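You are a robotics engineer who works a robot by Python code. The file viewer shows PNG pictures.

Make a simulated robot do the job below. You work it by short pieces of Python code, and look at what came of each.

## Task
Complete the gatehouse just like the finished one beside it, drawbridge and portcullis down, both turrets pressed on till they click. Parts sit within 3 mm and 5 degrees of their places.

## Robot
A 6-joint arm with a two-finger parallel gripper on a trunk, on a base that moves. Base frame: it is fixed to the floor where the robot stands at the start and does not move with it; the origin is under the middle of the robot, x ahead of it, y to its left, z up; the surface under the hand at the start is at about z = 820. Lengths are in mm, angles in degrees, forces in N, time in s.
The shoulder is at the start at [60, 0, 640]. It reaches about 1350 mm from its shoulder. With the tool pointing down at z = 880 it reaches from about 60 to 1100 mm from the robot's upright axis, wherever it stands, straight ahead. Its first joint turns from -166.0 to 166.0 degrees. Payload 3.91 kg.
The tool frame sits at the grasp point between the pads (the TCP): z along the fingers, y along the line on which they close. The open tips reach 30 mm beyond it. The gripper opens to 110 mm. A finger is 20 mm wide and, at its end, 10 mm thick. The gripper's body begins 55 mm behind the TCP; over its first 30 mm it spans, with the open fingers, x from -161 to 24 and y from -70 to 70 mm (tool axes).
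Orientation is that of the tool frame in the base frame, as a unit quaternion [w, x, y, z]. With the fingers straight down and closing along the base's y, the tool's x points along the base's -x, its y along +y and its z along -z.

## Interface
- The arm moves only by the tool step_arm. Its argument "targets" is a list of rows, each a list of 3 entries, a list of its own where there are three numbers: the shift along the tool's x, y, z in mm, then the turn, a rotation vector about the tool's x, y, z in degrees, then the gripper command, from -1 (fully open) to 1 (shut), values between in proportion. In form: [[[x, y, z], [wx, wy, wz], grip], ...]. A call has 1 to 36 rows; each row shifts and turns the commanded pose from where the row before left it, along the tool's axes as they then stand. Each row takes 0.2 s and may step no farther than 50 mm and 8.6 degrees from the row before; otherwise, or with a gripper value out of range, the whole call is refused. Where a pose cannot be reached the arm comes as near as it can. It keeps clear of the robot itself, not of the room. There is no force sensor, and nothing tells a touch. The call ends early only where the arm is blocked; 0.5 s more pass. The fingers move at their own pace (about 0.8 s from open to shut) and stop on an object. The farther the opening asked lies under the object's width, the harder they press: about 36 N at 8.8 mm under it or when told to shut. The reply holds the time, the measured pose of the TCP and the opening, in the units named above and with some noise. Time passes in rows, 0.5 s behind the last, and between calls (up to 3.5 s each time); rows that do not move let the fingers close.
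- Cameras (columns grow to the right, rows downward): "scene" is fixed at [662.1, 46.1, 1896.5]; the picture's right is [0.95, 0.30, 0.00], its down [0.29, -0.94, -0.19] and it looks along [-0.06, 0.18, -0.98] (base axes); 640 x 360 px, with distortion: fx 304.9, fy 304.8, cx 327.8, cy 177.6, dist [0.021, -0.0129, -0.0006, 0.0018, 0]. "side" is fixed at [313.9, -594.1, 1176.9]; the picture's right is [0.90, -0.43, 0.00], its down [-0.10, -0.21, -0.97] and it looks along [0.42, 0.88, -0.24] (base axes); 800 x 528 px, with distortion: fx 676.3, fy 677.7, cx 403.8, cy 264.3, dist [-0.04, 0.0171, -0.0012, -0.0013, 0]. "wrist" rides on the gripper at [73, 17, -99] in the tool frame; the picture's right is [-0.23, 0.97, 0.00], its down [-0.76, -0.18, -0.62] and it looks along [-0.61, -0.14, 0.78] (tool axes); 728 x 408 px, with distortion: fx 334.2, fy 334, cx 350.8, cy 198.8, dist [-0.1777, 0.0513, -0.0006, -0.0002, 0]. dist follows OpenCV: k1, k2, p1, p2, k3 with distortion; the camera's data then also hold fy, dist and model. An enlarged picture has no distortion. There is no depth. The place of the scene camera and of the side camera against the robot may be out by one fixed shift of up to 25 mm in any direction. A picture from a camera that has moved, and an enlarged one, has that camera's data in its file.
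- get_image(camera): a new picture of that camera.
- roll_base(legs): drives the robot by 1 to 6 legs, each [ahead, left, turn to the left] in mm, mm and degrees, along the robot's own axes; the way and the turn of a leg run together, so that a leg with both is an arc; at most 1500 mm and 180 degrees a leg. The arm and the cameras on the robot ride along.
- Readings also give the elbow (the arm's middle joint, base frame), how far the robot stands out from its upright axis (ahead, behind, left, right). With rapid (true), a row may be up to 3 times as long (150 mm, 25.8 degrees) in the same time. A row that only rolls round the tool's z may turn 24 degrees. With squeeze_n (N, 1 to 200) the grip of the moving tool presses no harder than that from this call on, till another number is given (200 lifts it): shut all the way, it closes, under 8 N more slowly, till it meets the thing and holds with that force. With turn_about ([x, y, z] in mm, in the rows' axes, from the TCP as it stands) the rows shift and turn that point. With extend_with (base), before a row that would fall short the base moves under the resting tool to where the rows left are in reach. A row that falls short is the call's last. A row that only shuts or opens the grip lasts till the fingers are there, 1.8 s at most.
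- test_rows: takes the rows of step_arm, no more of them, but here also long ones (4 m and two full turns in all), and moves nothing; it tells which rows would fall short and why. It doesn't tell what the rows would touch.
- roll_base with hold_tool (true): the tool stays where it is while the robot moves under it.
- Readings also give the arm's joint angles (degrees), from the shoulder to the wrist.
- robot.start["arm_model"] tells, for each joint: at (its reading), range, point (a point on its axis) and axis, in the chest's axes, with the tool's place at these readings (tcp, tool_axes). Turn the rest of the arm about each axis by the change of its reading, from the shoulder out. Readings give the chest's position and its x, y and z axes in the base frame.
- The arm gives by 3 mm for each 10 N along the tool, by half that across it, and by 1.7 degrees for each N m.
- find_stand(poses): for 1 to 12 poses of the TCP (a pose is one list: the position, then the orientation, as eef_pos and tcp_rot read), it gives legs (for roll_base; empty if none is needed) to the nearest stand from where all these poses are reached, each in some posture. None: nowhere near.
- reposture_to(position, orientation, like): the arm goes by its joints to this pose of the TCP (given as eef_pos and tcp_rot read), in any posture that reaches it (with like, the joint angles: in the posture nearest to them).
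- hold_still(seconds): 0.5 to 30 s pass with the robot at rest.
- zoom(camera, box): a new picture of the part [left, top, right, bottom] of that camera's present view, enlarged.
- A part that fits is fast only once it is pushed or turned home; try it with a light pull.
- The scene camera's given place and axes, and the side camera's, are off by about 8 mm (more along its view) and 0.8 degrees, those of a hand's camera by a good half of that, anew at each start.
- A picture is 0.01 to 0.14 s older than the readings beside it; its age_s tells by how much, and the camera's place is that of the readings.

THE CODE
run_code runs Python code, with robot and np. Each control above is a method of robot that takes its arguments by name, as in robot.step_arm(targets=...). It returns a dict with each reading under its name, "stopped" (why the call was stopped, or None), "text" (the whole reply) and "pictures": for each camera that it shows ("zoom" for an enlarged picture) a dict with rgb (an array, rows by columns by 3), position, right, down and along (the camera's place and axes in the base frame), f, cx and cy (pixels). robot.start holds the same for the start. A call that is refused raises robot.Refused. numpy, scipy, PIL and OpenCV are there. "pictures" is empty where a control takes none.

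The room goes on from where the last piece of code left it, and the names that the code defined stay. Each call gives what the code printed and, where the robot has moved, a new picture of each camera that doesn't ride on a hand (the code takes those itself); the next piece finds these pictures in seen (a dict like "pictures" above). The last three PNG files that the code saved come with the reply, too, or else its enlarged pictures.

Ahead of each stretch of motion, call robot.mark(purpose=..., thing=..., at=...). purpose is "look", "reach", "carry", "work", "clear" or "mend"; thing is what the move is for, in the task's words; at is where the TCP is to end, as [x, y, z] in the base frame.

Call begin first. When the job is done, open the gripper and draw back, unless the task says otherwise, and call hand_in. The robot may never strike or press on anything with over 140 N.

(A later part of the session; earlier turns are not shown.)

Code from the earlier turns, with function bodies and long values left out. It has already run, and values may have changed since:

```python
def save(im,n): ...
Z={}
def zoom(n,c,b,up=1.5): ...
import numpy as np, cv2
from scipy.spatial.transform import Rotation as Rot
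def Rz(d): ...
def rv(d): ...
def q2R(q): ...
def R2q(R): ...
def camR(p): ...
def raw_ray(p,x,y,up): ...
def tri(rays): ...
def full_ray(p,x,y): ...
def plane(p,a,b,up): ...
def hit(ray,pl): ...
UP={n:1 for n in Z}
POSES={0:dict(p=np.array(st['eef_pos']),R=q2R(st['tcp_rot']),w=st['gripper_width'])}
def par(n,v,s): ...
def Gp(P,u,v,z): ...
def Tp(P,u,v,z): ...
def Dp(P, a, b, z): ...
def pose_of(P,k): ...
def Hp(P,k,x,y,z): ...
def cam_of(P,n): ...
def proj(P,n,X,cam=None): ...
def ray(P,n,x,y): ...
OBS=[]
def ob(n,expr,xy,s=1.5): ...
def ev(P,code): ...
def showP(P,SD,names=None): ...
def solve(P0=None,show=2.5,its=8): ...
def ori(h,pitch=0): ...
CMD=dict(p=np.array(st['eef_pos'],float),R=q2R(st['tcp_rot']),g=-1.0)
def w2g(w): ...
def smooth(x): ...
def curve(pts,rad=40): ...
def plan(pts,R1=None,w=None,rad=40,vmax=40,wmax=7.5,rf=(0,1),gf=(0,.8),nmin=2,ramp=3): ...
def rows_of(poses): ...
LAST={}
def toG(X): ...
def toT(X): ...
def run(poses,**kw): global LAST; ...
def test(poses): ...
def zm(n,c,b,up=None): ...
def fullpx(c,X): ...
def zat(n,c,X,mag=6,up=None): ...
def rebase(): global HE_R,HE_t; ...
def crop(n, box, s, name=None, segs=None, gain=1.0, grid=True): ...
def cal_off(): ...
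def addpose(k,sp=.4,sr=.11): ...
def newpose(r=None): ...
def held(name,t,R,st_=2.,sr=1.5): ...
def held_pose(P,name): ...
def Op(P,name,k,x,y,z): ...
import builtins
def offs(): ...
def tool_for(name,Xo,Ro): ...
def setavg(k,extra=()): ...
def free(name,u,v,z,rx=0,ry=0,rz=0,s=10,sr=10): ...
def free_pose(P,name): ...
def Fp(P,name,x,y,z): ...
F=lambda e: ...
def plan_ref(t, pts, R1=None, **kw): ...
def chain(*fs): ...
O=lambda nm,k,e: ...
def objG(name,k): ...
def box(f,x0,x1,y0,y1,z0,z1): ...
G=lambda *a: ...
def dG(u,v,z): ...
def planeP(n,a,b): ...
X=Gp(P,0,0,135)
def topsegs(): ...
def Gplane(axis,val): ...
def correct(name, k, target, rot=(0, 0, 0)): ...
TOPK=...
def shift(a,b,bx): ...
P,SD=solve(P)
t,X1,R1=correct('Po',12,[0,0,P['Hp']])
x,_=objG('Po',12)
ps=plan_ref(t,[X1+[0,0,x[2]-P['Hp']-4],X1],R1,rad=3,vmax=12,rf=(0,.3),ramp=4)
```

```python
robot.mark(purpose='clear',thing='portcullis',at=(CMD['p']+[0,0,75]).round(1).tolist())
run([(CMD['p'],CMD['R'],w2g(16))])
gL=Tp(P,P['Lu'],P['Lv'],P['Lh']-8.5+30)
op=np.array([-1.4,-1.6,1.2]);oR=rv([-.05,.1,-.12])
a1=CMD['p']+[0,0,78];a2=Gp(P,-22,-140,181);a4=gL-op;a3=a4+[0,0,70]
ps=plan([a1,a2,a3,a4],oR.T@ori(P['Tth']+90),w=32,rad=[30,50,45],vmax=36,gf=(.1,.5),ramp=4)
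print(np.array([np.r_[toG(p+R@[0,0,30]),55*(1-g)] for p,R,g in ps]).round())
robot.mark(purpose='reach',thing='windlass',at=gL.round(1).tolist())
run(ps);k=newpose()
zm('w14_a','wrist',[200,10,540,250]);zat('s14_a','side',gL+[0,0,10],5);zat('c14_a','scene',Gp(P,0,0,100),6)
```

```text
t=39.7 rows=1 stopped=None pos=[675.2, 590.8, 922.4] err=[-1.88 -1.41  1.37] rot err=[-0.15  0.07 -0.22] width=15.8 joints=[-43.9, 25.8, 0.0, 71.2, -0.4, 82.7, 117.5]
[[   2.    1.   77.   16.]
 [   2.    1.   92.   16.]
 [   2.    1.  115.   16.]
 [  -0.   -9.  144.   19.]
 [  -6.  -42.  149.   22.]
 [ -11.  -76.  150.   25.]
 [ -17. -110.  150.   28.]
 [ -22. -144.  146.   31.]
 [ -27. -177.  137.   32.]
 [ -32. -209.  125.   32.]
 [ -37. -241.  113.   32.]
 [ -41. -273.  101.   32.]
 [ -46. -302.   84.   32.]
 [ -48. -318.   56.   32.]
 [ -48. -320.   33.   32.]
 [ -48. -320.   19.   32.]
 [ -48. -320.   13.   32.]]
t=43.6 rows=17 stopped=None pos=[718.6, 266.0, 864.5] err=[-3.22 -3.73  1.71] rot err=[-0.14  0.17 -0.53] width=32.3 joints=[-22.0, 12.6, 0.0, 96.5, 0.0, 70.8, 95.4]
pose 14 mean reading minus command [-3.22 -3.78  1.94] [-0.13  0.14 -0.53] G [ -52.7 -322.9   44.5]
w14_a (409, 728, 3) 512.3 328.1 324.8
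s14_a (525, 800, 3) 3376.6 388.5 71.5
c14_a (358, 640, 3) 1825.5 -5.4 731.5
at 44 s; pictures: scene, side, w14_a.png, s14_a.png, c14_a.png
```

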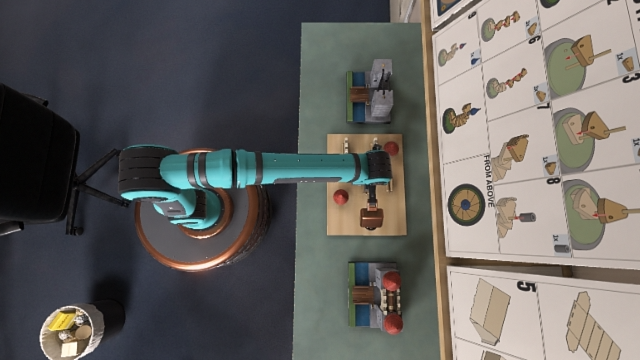

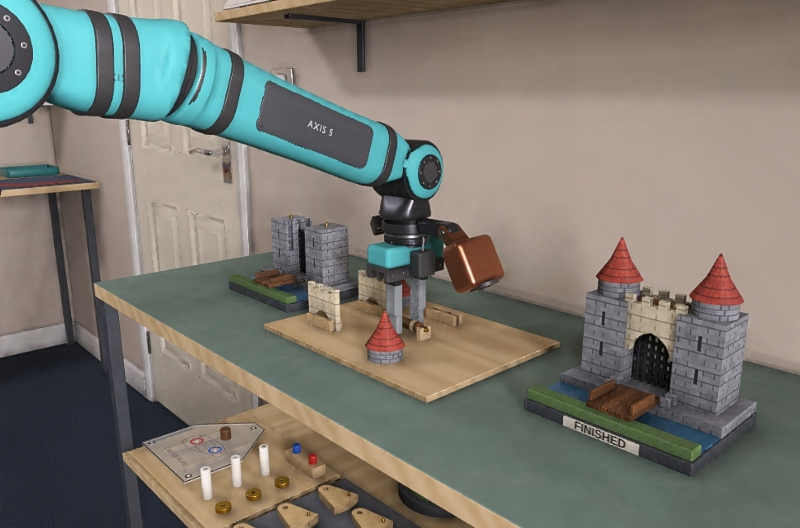

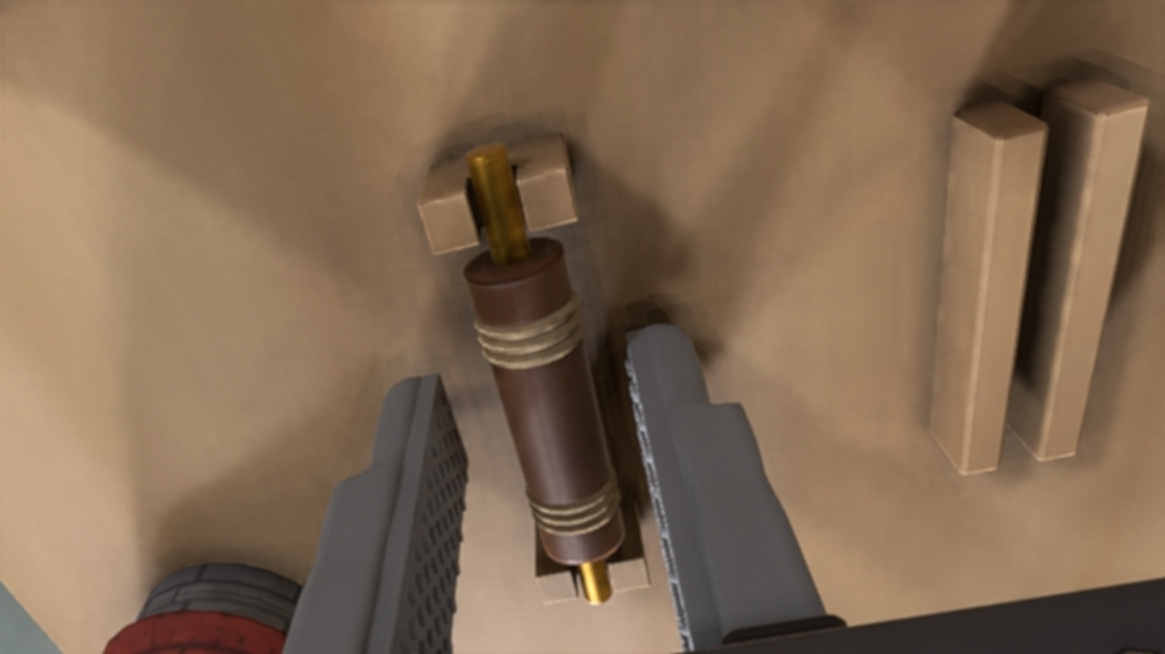

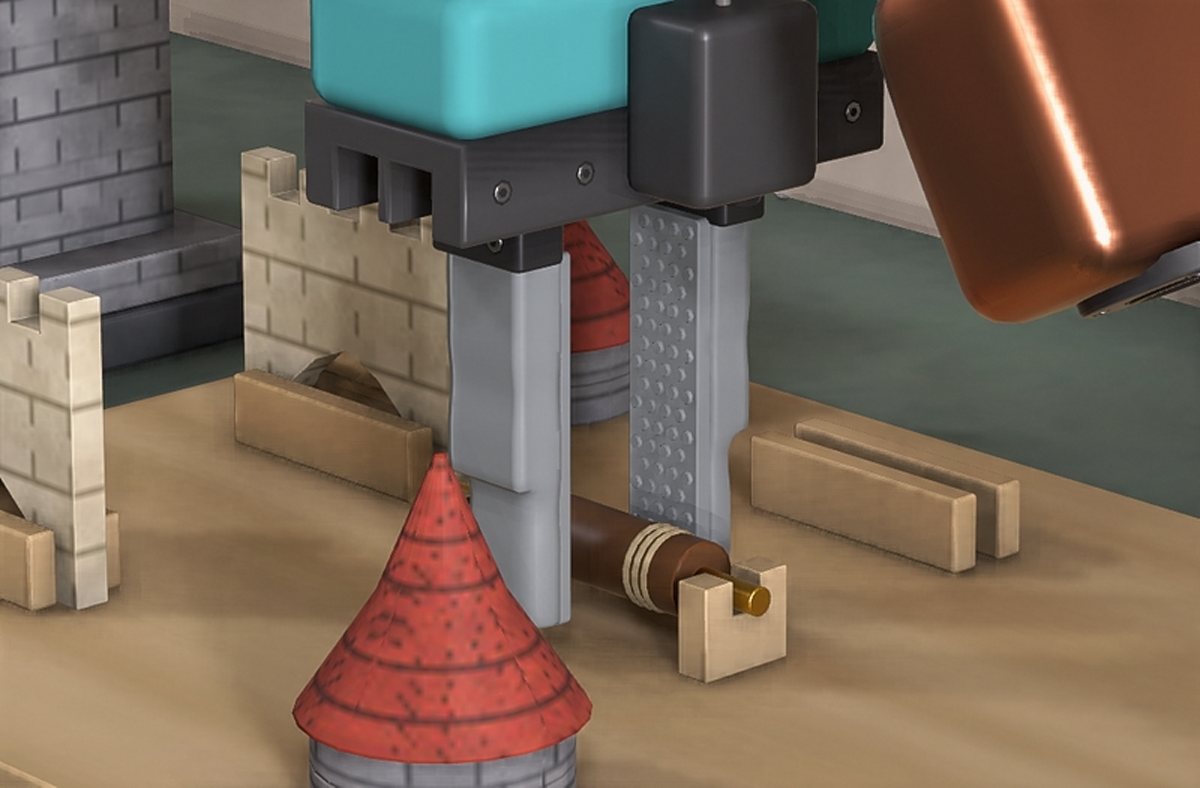

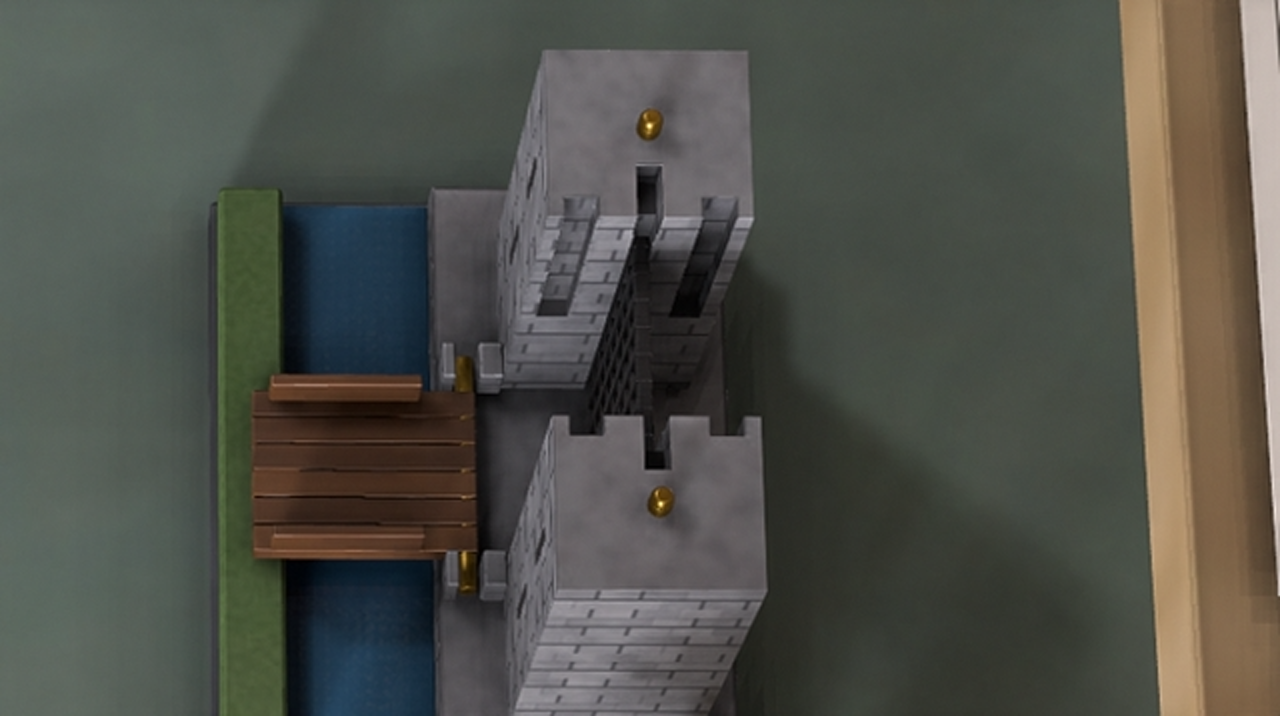

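```python
setavg(14,[Z['w14_a']]);addpose(14)
for e,q in [('T(Lu,Lv+Ll,Lh)',(487,154)),('T(Lu,Lv-Ll,Lh)',(600,598)),('T(Lu-Cu,Lv+Cv,Ch)',(418,203)),('T(Lu+Cu,Lv+Cv,Ch)',(568,168)),('T(Lu-Cu,Lv+Cv2,Ch)',(435,254)),('T(Lu+Cu,Lv+Cv2,Ch)',(578,219)),('T(Lu+Cu,Lv+Cv,0)',(563,132)),('T(Lu-Cu,Lv-Cv,Ch)',(543,603)),('T(Lu+Cu,Lv-Cv,Ch)',(650,584)),('H(14,fx,-w14,fz)',(439,375)),('H(14,fx,w14,fz)',(626,334))]: ob('w14_a',e,q,1.7)
ob('s14_a','H(14,-sx,-sy2,sz)',(502,190));ob('s14_a','H(14,-sx,-sy1,sz)',(585,173));ob('s14_a','H(14,-sx,sy2,sz)',(853,111))
P,SD=solve(P)
p,R=pose_of(P,14);e=np.array([P['Lu'],P['Lv'],P['Lh']+21.5])-toT(p);dR=ori(P['Tth']+90)@R.T;print(e,np.degrees(Rot.from_matrix(dR).as_rotvec()))
p1=CMD['p']+Rz(P['Tth'])@(e*[.9,.5,1]);R1=Rz(np.degrees(Rot.from_matrix(dR).as_rotvec())[2]*.7)@CMD['R']
run([(p1,R1,w2g(29)),(p1,R1,w2g(24)),(p1,R1,1.0)]);k=newpose()
zm('w15_a','wrist',[200,10,540,250]);zat('s15_a','side',gL+[0,0,10],5)
```

```text
rms 0.61 420 last step 0.0
   s_unf2 G(pfu,pv,Hp) [142. 581.] [-1.4 -4.3]
   w0_a G(-a,-vo,Hp) [401. 518.] [-2.3 -5.4]
   w10_a G(a,-vi,Hp) [735. 304.] [-2.2 -7.1]
[ 2.01666682  1.47231193 -0.34535646] [ 0.06157778 -0.1015461   0.34781223]
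t=44.6 rows=3 stopped=None pos=[720.3, 268.4, 864.8] err=[-3.04 -2.57  2.36] rot err=[-0.03 -0.06 -0.27] width=14.8 joints=[-22.2, 12.8, 0.0, 96.3, -0.1, 70.5, 95.2]
pose 15 mean reading minus command [-2.88 -2.69  1.9 ] [-0.06 -0.11 -0.33] G [ -50.2 -321.2   44.1]
w15_a (409, 728, 3) 512.3 328.1 324.8
s15_a (525, 800, 3) 3376.6 388.5 71.5
at 45 s; pictures: scene, side, w15_a.png, s15_a.png
```

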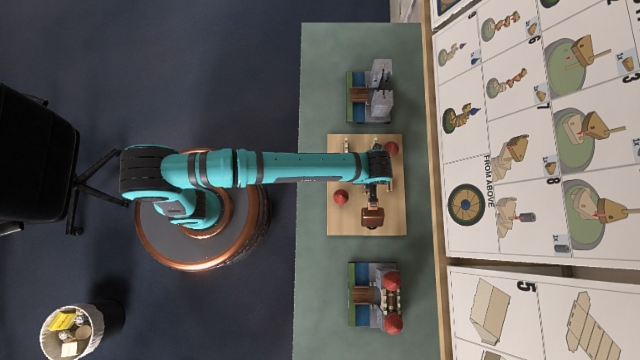

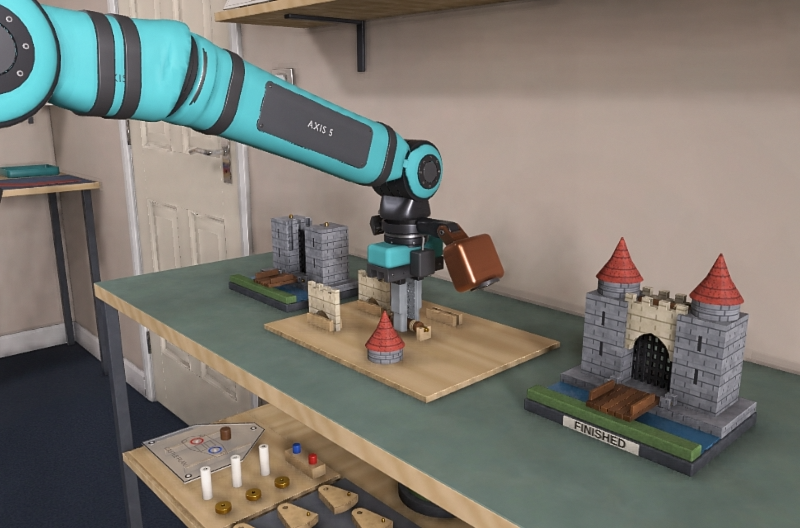

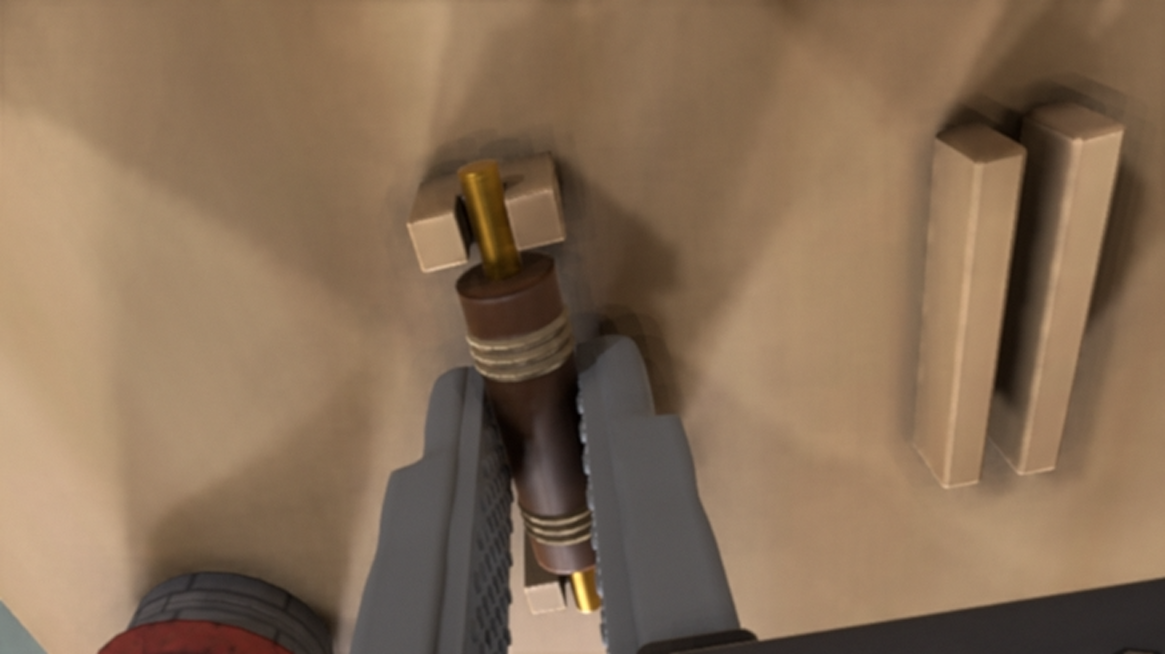

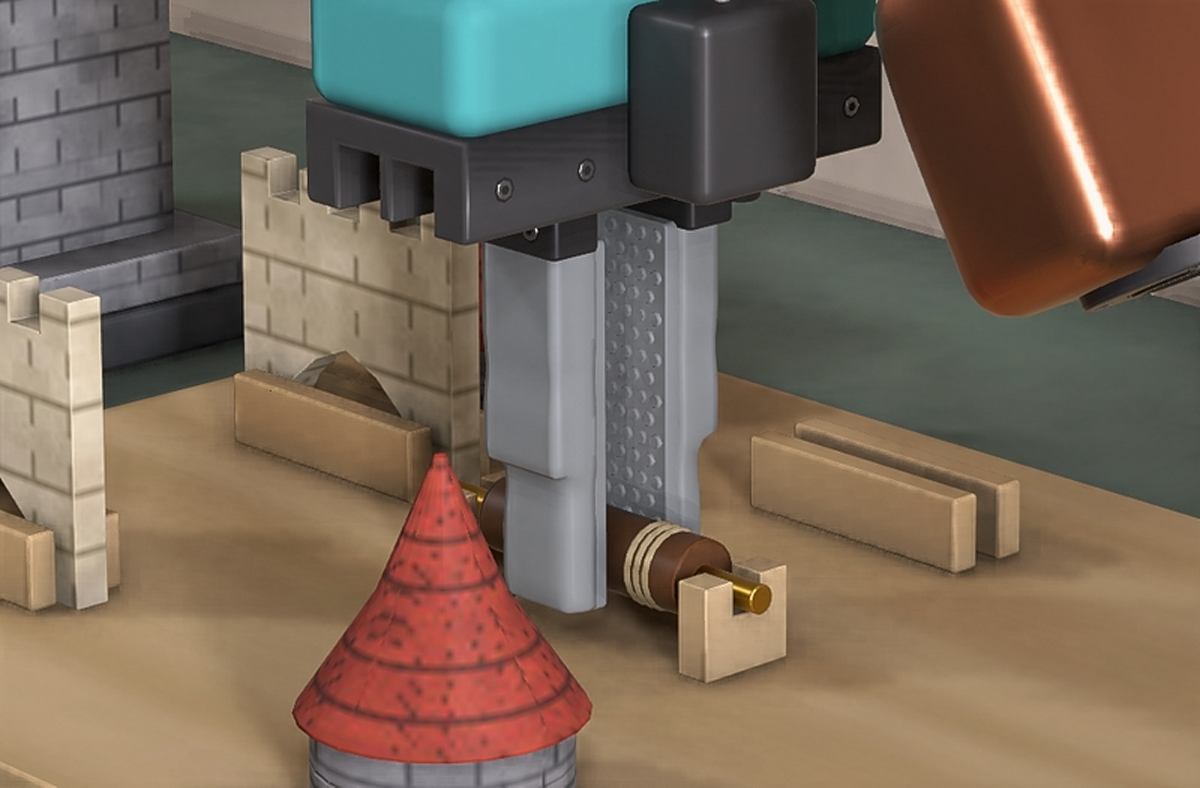

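```python
setavg(15,[Z['w15_a']]);addpose(15)
p_,R_=POSES[15]['p'],POSES[15]['R']
held('Wi',R_.T@(Tp(P,P['Lu'],P['Lv'],P['Lh'])-p_),R_.T@Rz(P['Tth']),1.5,.7)
for e,q in [('T(Lu-Cu,Lv+Cv,Ch)',(407,223)),('T(Lu+Cu,Lv+Cv,Ch)',(556,188)),('T(Lu-Cu,Lv+Cv2,Ch)',(423,272)),('T(Lu+Cu,Lv+Cv2,Ch)',(565,238)),('T(Lu+Cu,Lv+Cv,0)',(551,151)),('T(Lu-Cu,Lv-Cv,Ch)',(532,614))]: ob('w15_a',e,q,1.7)
ob('w15_a',O('Wi',15,'0,Ll,0'),(478,170),1.7);ob('w15_a',O('Wi',15,'0,-Ll,0'),(590,607),2);ob('s15_a',O('Wi',15,'0,-Ll,0'),(759,599),1.5)
ob('s15_a','H(15,-sx,-sy2,sz)',(504,188));ob('s15_a','H(15,-sx,-sy1,sz)',(586,170));ob('s15_a','H(15,-sx,sy2,sz)',(851,106))
P,SD=solve(P);print(held_pose(P,'Wi')[0],objG('Wi',15))
t,Rh=held_pose(P,'Wi');pW,RW=tool_for('Wi',Gp(P,0,0,119.2),Rz(P['Gth']))
op=np.array([-1.4,-.8,1.5]);oR=rv([-.05,0,-.1])
s0=CMD['p']+CMD['R']@t
ps=plan_ref(t,[s0+[0,0,85],Gp(P,-12,-170,153)-op,Gp(P,0,0,153)-op,Gp(P,0,0,137)-op],oR.T@RW,rad=[50,50,14],vmax=30,rf=(.2,.8),ramp=5)
print(np.array([toG(p+op+R@t) for p,R,g in ps]).round(1))
robot.mark(purpose='carry',thing='windlass',at=pW.round(1).tolist())
run(ps);k=newpose()
zm('w16_a','wrist',[200,10,540,250]);zat('s16_a','side',Gp(P,0,0,160),6);zat('c16_a','scene',Gp(P,0,0,130),6)
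```

```text
rms 0.6 432 last step 0.0
   s_unf2 G(pfu,pv,Hp) [142. 581.] [-1.4 -4.3]
   w0_a G(-a,-vo,Hp) [401. 518.] [-2.2 -5.4]
   w10_a G(a,-vi,Hp) [735. 304.] [-2.2 -7.1]
[-0.55096017 -0.16966821 21.52529899] (array([ -50.09367385, -321.34719464,   22.57128025]), array([-0.20955658,  0.00550851,  0.1036758 ]))
[[-4.840e+01 -3.204e+02  2.620e+01]
 [-4.840e+01 -3.204e+02  3.600e+01]
 [-4.840e+01 -3.204e+02  5.150e+01]
 [-4.810e+01 -3.191e+02  7.270e+01]
 [-4.570e+01 -3.092e+02  9.740e+01]
 [-4.060e+01 -2.880e+02  1.156e+02]
 [-3.420e+01 -2.617e+02  1.251e+02]
 [-2.770e+01 -2.349e+02  1.332e+02]
 [-2.130e+01 -2.081e+02  1.413e+02]
 [-1.580e+01 -1.806e+02  1.476e+02]
 [-1.160e+01 -1.525e+02  1.515e+02]
 [-8.800e+00 -1.240e+02  1.530e+02]
 [-6.700e+00 -9.530e+01  1.530e+02]
 [-4.700e+00 -6.670e+01  1.530e+02]
 [-2.800e+00 -3.970e+01  1.530e+02]
 [-1.300e+00 -1.850e+01  1.530e+02]
 [-3.000e-01 -3.800e+00  1.498e+02]
 [-0.000e+00 -1.000e-01  1.410e+02]
 [ 0.000e+00  0.000e+00  1.370e+02]]
t=49.0 rows=19 stopped=None pos=[676.4, 590.5, 979.7] err=[-1.15 -1.14  2.45] rot err=[-0.04  0.02  0.13] width=14.8 joints=[-43.8, 25.6, 0.0, 65.6, 0.0, 88.2, 116.7]
pose 16 mean reading minus command [-1.67 -0.95  1.83] [ 0.01 -0.06  0.1 ] G [ -0.2   0.4 158.9]
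w16_a (409, 728, 3) 512.3 328.1 324.8
s16_a (525, 800, 3) 4033.2 974.9 627.6
c16_a (358, 640, 3) 1825.5 -11.3 755.3
at 49 s; pictures: scene, side, w16_a.png, s16_a.png, c16_a.png
```

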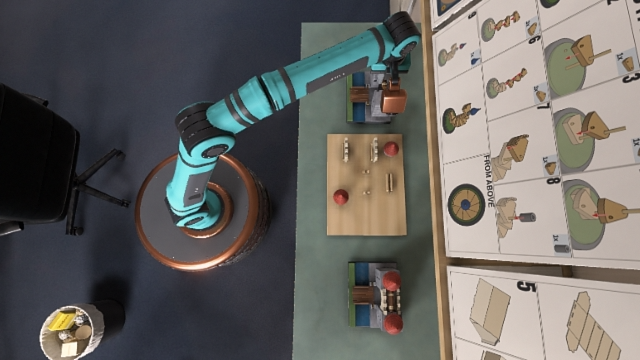

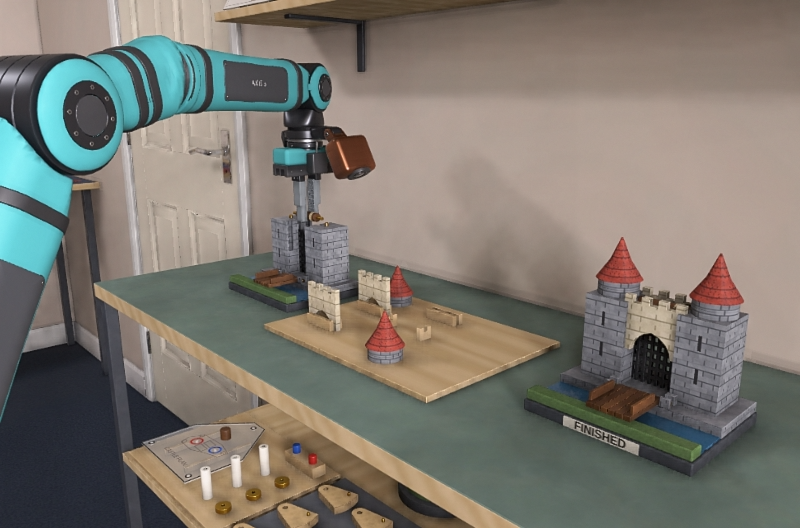

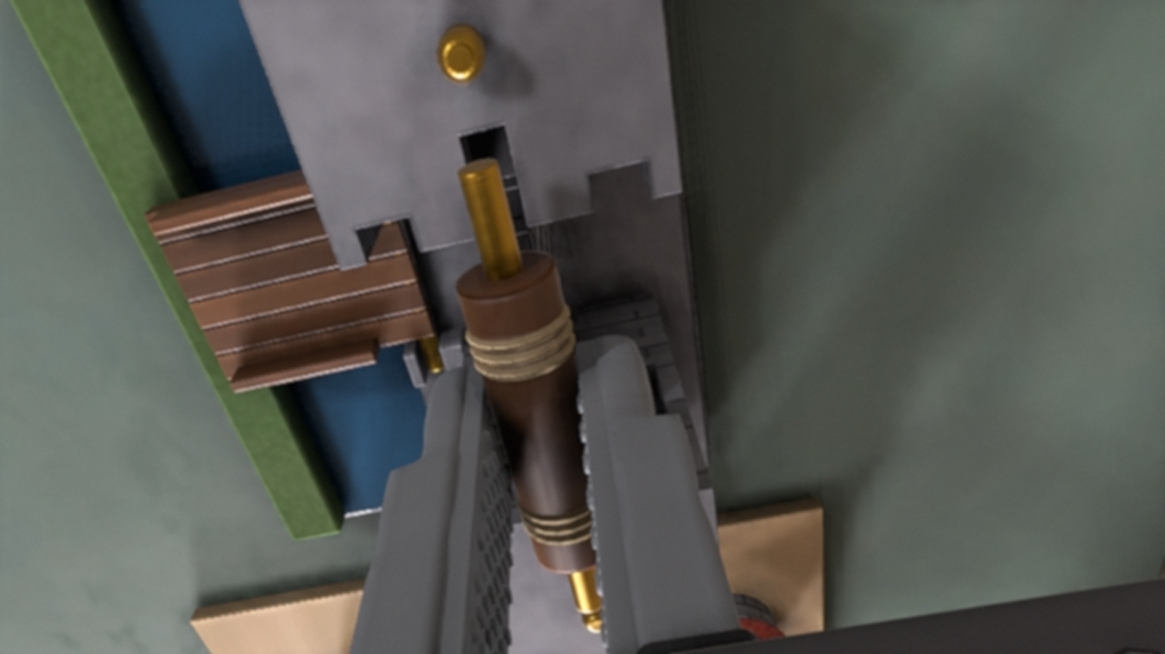

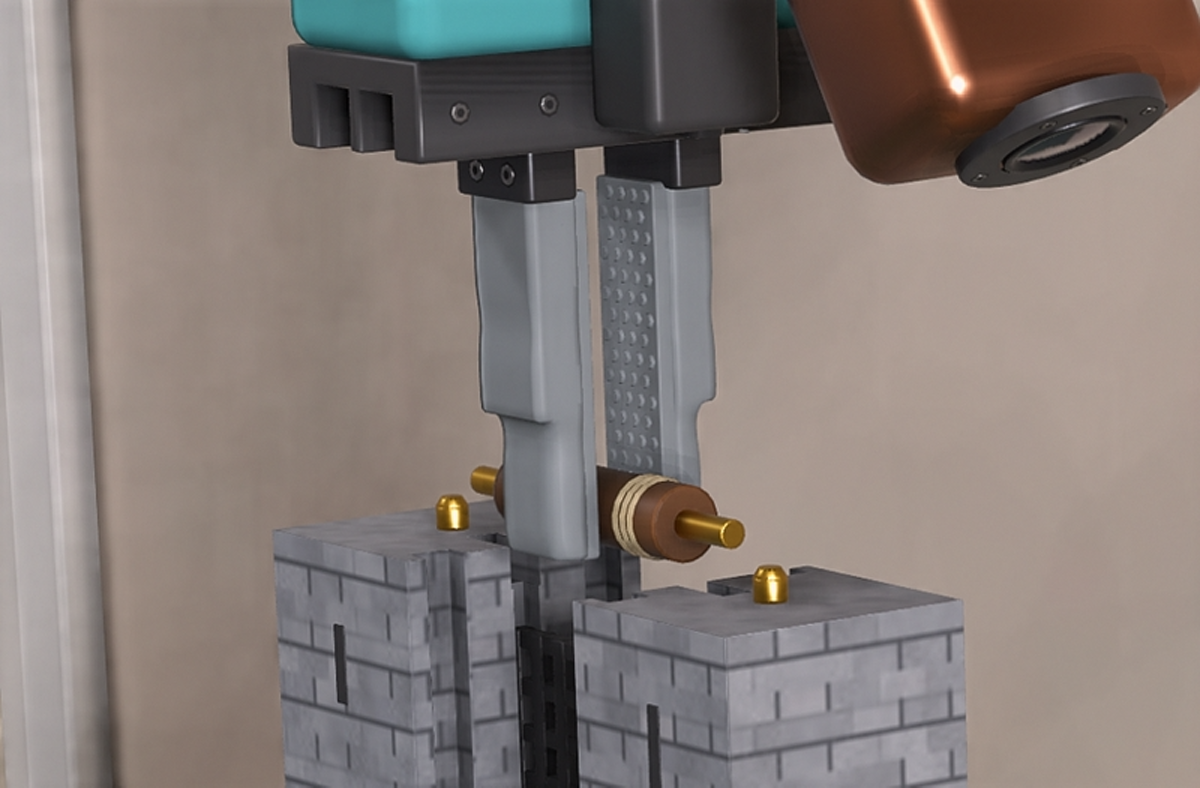

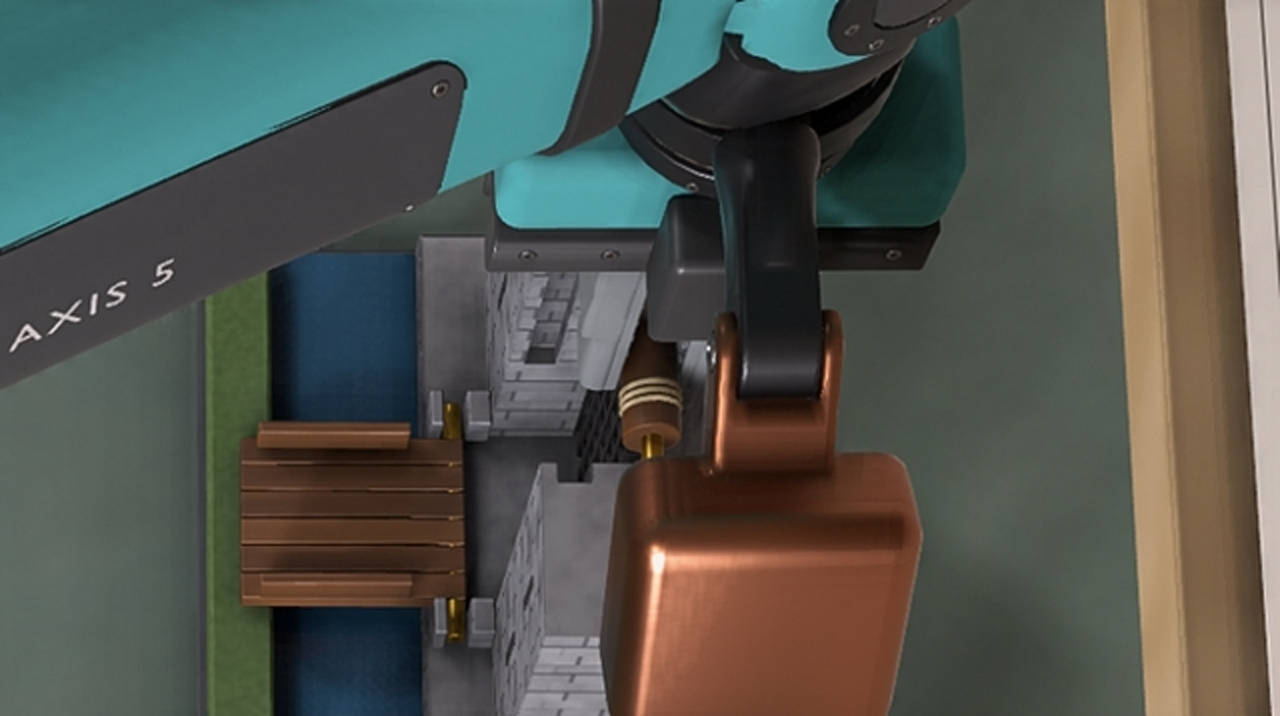

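```python
setavg(16,[Z['w16_a']]);addpose(16)
for e,q in zip(TOPK[:14],[(341,270),(367,264),(355,229),(409,217),(420,252),(459,136),(506,125),(527,227),(593,212),(588,174),(648,159),(653,198),(682,192),(713,488)]): ob('w16_a',f'G({e},Ht)',q,1.7)
ob('w16_a','G(bu0,-pv,Hb)',(295,540),2);ob('w16_a','T(Tu,Tv,0)',(823,507),2);ob('w16_a','T(-Tu,Tv,0)',(191,621),2)
ob('w16_a','G(0,pegv,Ht+pegh)',(459,56),1.7);ob('w13_a','G(0,pegv,Ht+pegh)',(407,187),2.5)
setavg(13,[Z['w13_a']]);addpose(13)
for e,q in zip(TOPK[:13],[(251,465),(291,456),(267,412),(348,393),(367,439),(416,287),(487,270),(526,408),(623,385),(614,336),(706,316),(714,368),(756,358)]): ob('w13_a',f'G({e},Ht)',q,2)
ob('s13_a','H(13,-sx,-sy2,sz)',(456,34));ob('s13_a','H(13,-sx,-sy1,sz)',(544,22))
ob('w16_a',O('Wi',16,'0,Ll,0'),(478,170),1.7);ob('s16_a',O('Wi',16,'0,-Ll,0'),(733,534),1.5);ob('s16_a',O('Wi',16,'0,Ll,0'),(483,480),3)
ob('s16_a','H(16,-sx,-sy2,sz)',(460,112));ob('s16_a','H(16,-sx,-sy1,sz)',(548,103))
for y,q in [('-sy2',(527,255)),('-sy1',(610,255)),('sy2',(893,255))]: ob('c16_a',f'H(16,-sx,{y},sz)',q,1.5)
P,SD=solve(P);print(objG('Wi',16),P['pegv'],P['pegh'],P['Ll'])
def circ(f,r,n=40): return [f(r*np.cos(a),r*np.sin(a)) for a in np.linspace(0,2*np.pi,n)]
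sg=topsegs()+[circ(lambda a,b:Op(P,'Wi',16,a,y,b),r) for y,r in[(P['Ll'],2.7),(-P['Ll'],2.7),(28,7.4),(-28,7.4)]]
crop('w16_a',(400,100,640,330),3,'k1',segs=sg,gain=1.3);crop('s16_a',(440,440,810,620),3,'k2',segs=sg,gain=1.3);crop('c16_a',(590,380,720,480),5,'k3',segs=sg,gain=1.5)
print([toG(Op(P,'Wi',16,0,s*P['Ll'],0)).round(2) for s in(1,-1)])
```

```text
rms 0.59 474 last step 0.0
   s_unf2 G(pfu,pv,Hp) [142. 581.] [-1.3 -4.4]
   w0_a G(-a,-vo,Hp) [401. 518.] [-2.1 -5.5]
   w10_a G(a,-vi,Hp) [735. 304.] [-2.2 -6.9]
(array([ -0.5512972 ,  -0.66486228, 137.6436402 ]), array([-0.00957507, -0.01277438,  0.16693291])) 57.36948436275906 6.806132446602854 44.424975929465326
[array([ -0.68,  43.76, 137.64]), array([ -0.42, -45.09, 137.65])]
at 49 s; pictures: k1.png, k2.png, k3.png
```

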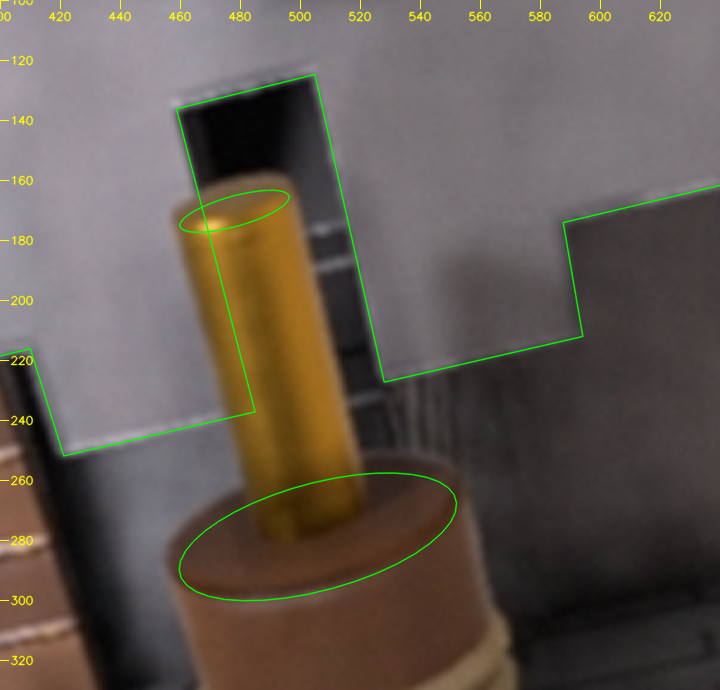

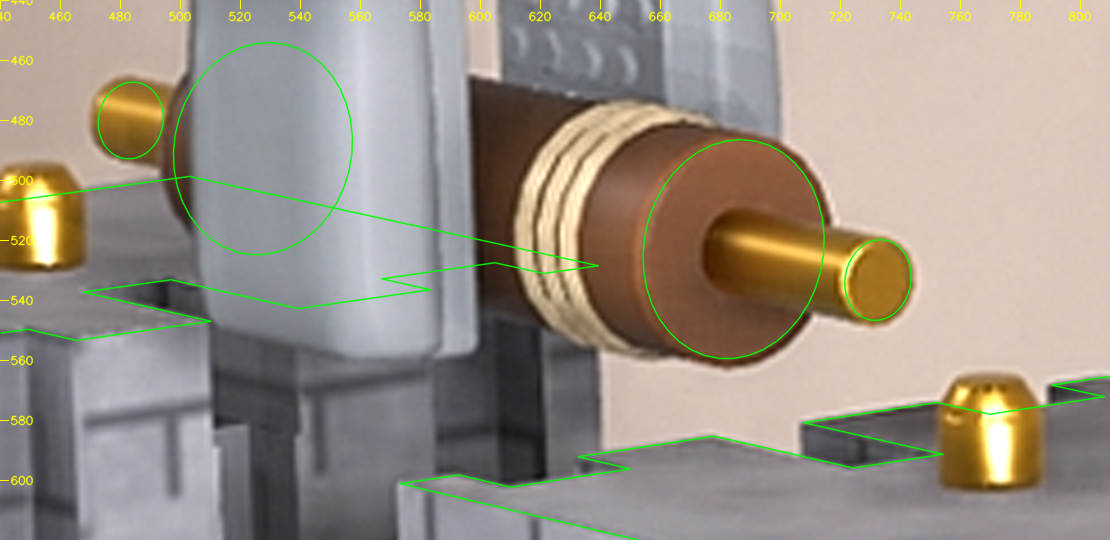

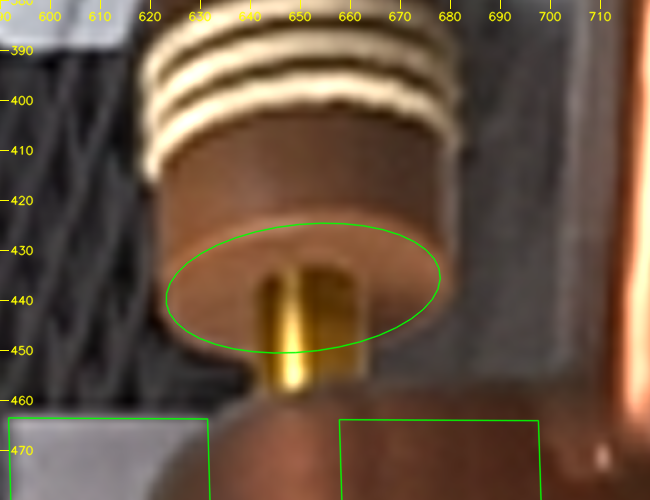

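```python
t,X1,R1=correct('Wi',16,[-.1,.35,119.3])
ps=plan_ref(t,[X1+[0,0,16],X1],R1,rad=2,vmax=4,rf=(0,.3))
run(ps);k=newpose()
zm('w17_a','wrist',[200,10,540,250]);zat('s17_a','side',Gp(P,0,0,160),6)
print(shift('s16_a','s17_a',(430,80,600,200)),shift('w16_a','w17_a',(460,320,580,390)))
```

```text
t=50.7 rows=8 stopped=None pos=[676.6, 591.6, 961.3] err=[-1.1  -1.14  2.4 ] rot err=[-0.13  0.07 -0.27] width=14.8 joints=[-43.8, 25.7, 0.0, 67.3, 0.0, 86.5, 117.2]
pose 17 mean reading minus command [-1.94 -1.4   2.93] [-0.09  0.03 -0.24] G [ -0.2   1.  141.6]
w17_a (409, 728, 3) 512.3 328.1 324.8
s17_a (525, 800, 3) 4033.2 974.9 627.6
(array([ 6.566025, 89.803505], dtype=float32), 0.949) (array([-0.01157227,  0.0878418 ], dtype=float32), 0.97)
at 51 s; pictures: scene, side, w17_a.png, s17_a.png
```

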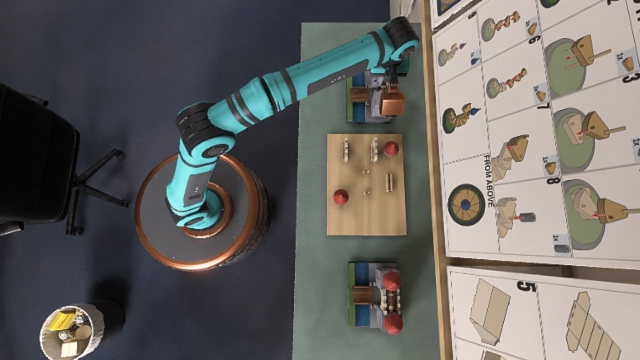

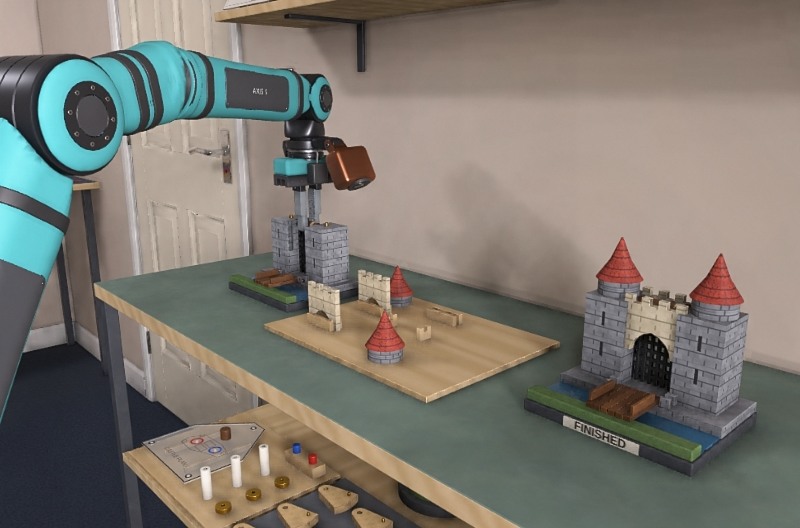

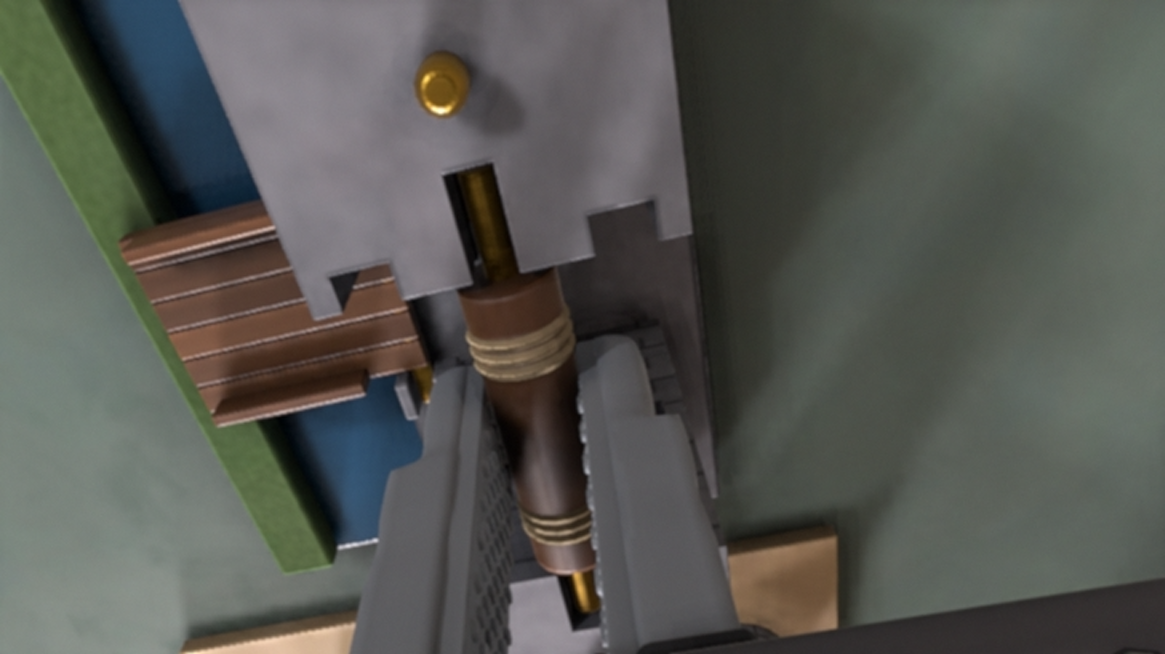

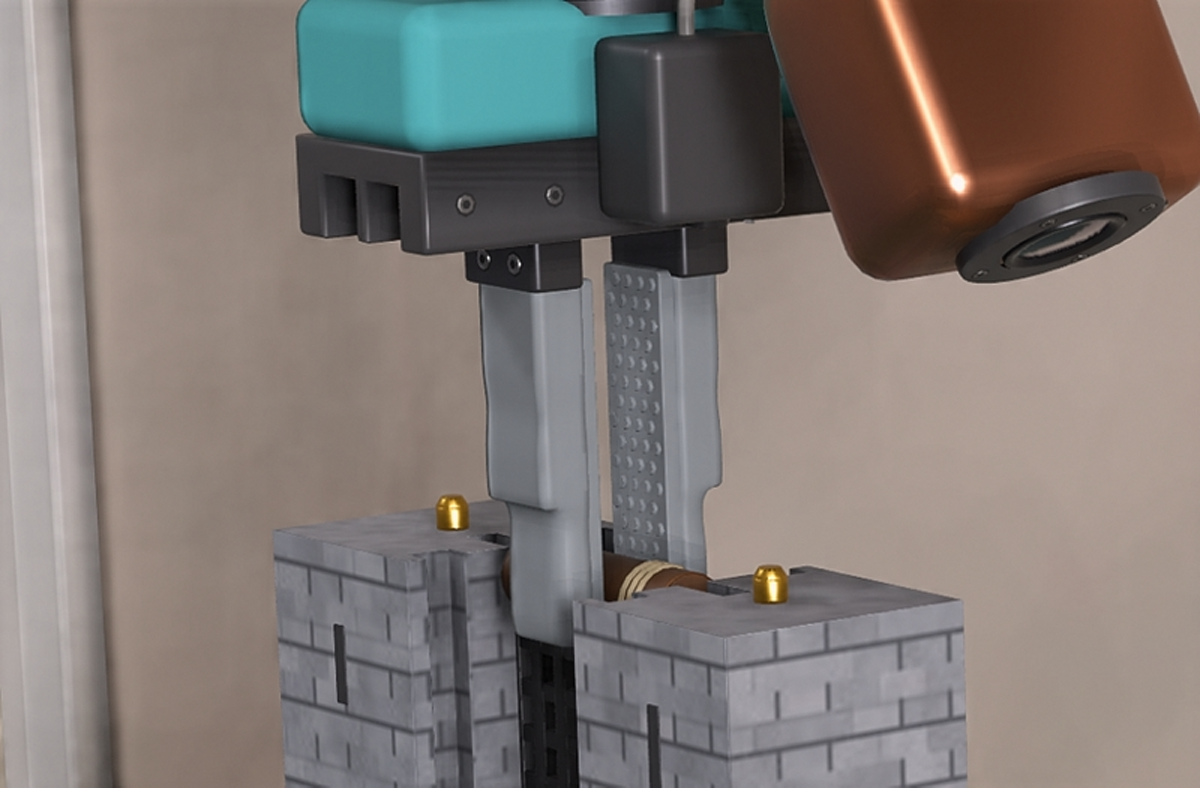

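```python
setavg(17,[Z['w17_a']]);addpose(17)
for e,q in zip(TOPK[:14],[(314,321),(342,314),(328,278),(391,261),(404,301),(442,175),(494,162),(520,274),(594,257),(587,215),(655,198),(660,240),(693,233),(726,546)]): ob('w17_a',f'G({e},Ht)',q,1.7)
ob('w17_a','G(bu0,-pv,Hb)',(285,574),2);ob('w17_a','T(Tu,Tv,0)',(837,535),2);ob('w17_a','G(0,pegv,Ht+pegh)',(440,88),1.7);ob('w17_a','G(-m,-vi-md,Ht)',(573,631),2)
ob('s17_a','H(17,-sx,-sy2,sz)',(465,203));ob('s17_a','H(17,-sx,-sy1,sz)',(555,194))
# finished model
for n,v,s in [('Fx',880,60),('Fy',-100,60),('Fth',17,5),('Fwz',134,10),('Fwu',19.5,3),('Ftz',191,10),('Ftv',57,3),('gz',70,10)]: par(n,v,s)
def FF(P,u,v,z): return np.array([P['Fx'],P['Fy'],P['zt']])+Rz(P['Fth'])@np.array([u,v,z])
builtins.FF=FF
for e,q in [('-a,vo,Ht',(707,40)),('a,vo,Ht',(938,41)),('-a,vi,Ht',(713,258)),('-a,-vi,Ht',(720,523)),('-Fwu-Wt,Ww,Fwz',(737,245)),('-Fwu+Wt,-Ww,Fwz',(780,553)),('-Fwu-Wt,-Ww,Fwz',(747,553)),('Fwu+Wt,Ww,Fwz',(932,245)),('Fwu+Wt,-Ww,Fwz',(945,554)),('Fwu-Wt,-Ww,Fwz',(913,554)),('-a,vo,Hp',(648,2))]: ob('c_fin2',f'FF(P,{e})',q,2)
for e,q in [('-a,vi,Ht',(323,329)),('-a,-vi,Ht',(785,443)),('-Fwu-Wt,Ww,Fwz',(315,255)),('-Fwu+Wt,Ww,Fwz',(350,243)),('-Fwu-Wt,-Ww,Fwz',(853,376)),('-Fwu+Wt,-Ww,Fwz',(884,365)),('Fwu-Wt,Ww,Fwz',(469,197)),('Fwu+Wt,Ww,Fwz',(500,186))]: ob('s_fin2',f'FF(P,{e})',q,2)
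for e,q in [('-a,vo,Ht',(361,140)),('-a,-vo,Ht',(635,216)),('a,-vo,Ht',(678,182)),('0,Ftv,Ftz',(430,34)),('0,-Ftv,Ftz',(623,65))]: ob('s_fin',f'FF(P,{e})',q,1.2)
ob('c_fin2','FF(P,0,Ftv,Ftz)',(880,183),3);ob('c_fin','FF(P,0,-Ftv,Ftz)',(402,309),2)
ob('s_unf2','G(g1,vi,gz)',(401,411),1.5);ob('s_unf2','G(g2,vi,gz)',(439,406),1.5);ob('c_unf3','G(g1,vi,gz)',(672,376));ob('c_unf3','G(g2,vi,gz)',(703,376));ob('c_unf3','G(-g2,vi,gz)',(806,376));ob('c_unf3','G(-g1,vi,gz)',(838,376))
P,SD=solve(P);print(objG('Wi',17));showP(P,SD,'Fx Fy Fth Fwz Fwu Ftz Ftv gz Ht Wh Wt Ww Tuh pegv'.split())
# merlon height, finished drum top
Tpl=lambda ax,val:(Tp(P,*(np.eye(3)[ax]*val)),Rz(P['Tth'])@np.eye(3)[ax])
print('crenel floor',[toT(hit(ray(P,'s_tr1',*q),Tpl(0,P['WAu']-P['Wt']))).round(1) for q in[(198,291),(233,303),(267,314),(302,326),(338,339),(375,351)]],P['WAv'])
sg=[circ(lambda a,b:FF(P,a,y,119.4+b),8) for y in(28,-28,0)]+[[FF(P,0,28,127.4),FF(P,0,-28,127.4)]]
crop('s_fin2',(380,220,930,440),2,'k1',segs=sg,gain=1.5)
```

```text
rms 0.67 526 last step 0.0
   s_unf2 G(pfu,pv,Hp) [142. 581.] [-1.3 -4.8]
   w0_a G(-a,-vo,Hp) [401. 518.] [-2.3 -5.8]
   w10_a G(a,-vi,Hp) [735. 304.] [-2.3 -6.9]
   s_fin FF(P,-a,-vo,Ht) [635. 216.] [ -0.8 -11.4]
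(array([  0.40142246,  -0.24990031, 119.57404915]), array([-0.08223067,  0.0439007 , -0.2832561 ]))
Fx=877.29(0.40); Fy=-68.95(0.41); Fth=16.87(0.13); Fwz=133.06(0.74); Fwu=19.58(0.15); Ftz=190.65(0.88); Ftv=56.95(0.38); gz=69.27(0.76); Ht=125.22(0.74); Wh=63.73(0.15); Wt=3.87(0.07); Ww=34.93(0.07); Tuh=65.91(0.18); pegv=57.49(0.14)
crenel floor [array([-73.7, 135.2,  55.7]), array([-73.7, 124.9,  55.7]), array([-73.7, 115. ,  55.8]), array([-73.7, 105. ,  55.8]), array([-73.7,  94.8,  55.7]), array([-73.7,  84.4,  55.8])] 109.96618913641913
at 51 s; pictures: k1.png
```

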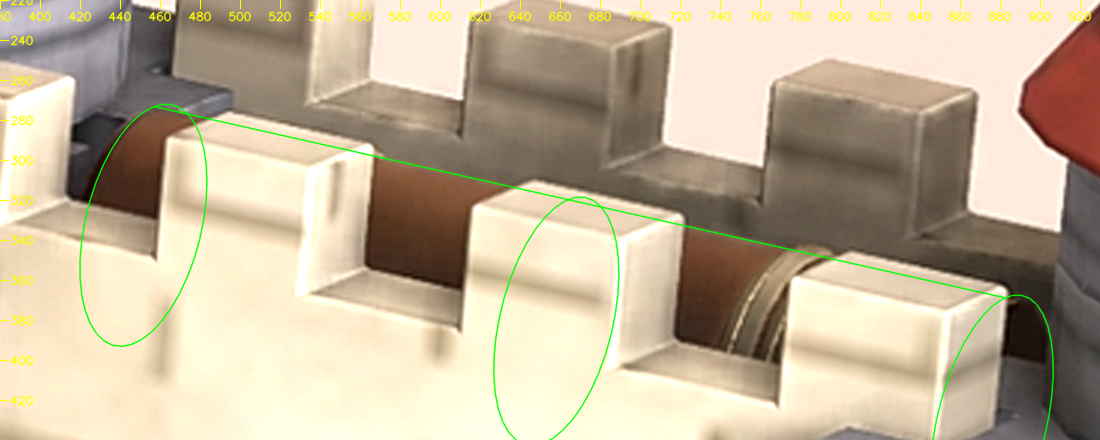

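```python
OBS[:]=[o for o in OBS if not((o[0]=='s_fin' and o[1]=='FF(P,-a,-vo,Ht)') or (o[0]=='w10_a' and o[1]=='G(a,-vi,Hp)') or (o[0]=='w0_a' and o[1]=='G(-a,-vo,Hp)'))]
P,SD=solve(P)
robot.mark(purpose='clear',thing='windlass',at=(CMD['p']+[0,0,35]).round(1).tolist())
run([(CMD['p'],CMD['R'],w2g(25))])
gW=Tp(P,P['WBu'],P['WBv'],P['Wh']-13+30)
op=np.array([-2.2,-2.4,1.8]);oR=rv([-.08,.05,-.3])
a1=CMD['p']+[0,0,37];a2=Gp(P,-14,-130,178)-op;a4=gW-op;a3=a4+[0,0,62]
ps=plan([a1,a2,a3,a4],oR.T@ori(P['Tth']+90),w=26,rad=[20,40,35],vmax=32,ramp=5)
print(np.array([np.r_[toG(p+op+R@[0,0,30]),55*(1-g)] for p,R,g in ps]).round())
robot.mark(purpose='reach',thing='back arch wall',at=gW.round(1).tolist())
run(ps);k=newpose()
zm('w18_a','wrist',[200,10,540,250]);zat('s18_a','side',gW+[0,0,0],5);zat('c18_a','scene',Gp(P,0,0,100),6)
```

```text
rms 0.59 523 last step 0.0
   s_unf2 G(pfu,pv,Hp) [142. 581.] [-1.2 -4.7]
t=51.5 rows=1 stopped=None pos=[676.7, 591.3, 960.8] err=[-1.   -1.44  1.9 ] rot err=[-0.13  0.07 -0.27] width=24.7 joints=[-43.9, 25.8, 0.0, 67.3, -0.1, 86.6, 117.2]
[[  -1.    0.  115.   25.]
 [  -1.    0.  126.   25.]
 [  -1.   -4.  142.   25.]
 [  -3.  -26.  148.   25.]
 [  -6.  -56.  148.   25.]
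 [ -10.  -88.  148.   25.]
 [ -13. -119.  146.   26.]
 [ -16. -150.  140.   26.]
 [ -18. -181.  131.   26.]
 [ -20. -204.  113.   26.]
 [ -21. -211.   91.   26.]
 [ -21. -211.   73.   26.]
 [ -21. -211.   63.   26.]
 [ -21. -211.   58.   26.]]
t=54.7 rows=14 stopped=None pos=[719.7, 382.1, 908.7] err=[ 0.33 -2.58  2.  ] rot err=[ 0.06  0.23 -0.03] width=25.5 joints=[-30.1, 16.6, 0.0, 86.2, 0.2, 76.9, 102.9]
pose 18 mean reading minus command [-0.42 -1.24  1.86] [ 0.09  0.18 -0.05] G [ -18.5 -210.6   88.2]
w18_a (409, 728, 3) 512.3 328.1 324.8
s18_a (525, 800, 3) 3378.3 553.7 266.0
c18_a (358, 640, 3) 1825.5 -5.4 731.5
at 55 s; pictures: scene, side, w18_a.png, s18_a.png, c18_a.png
```

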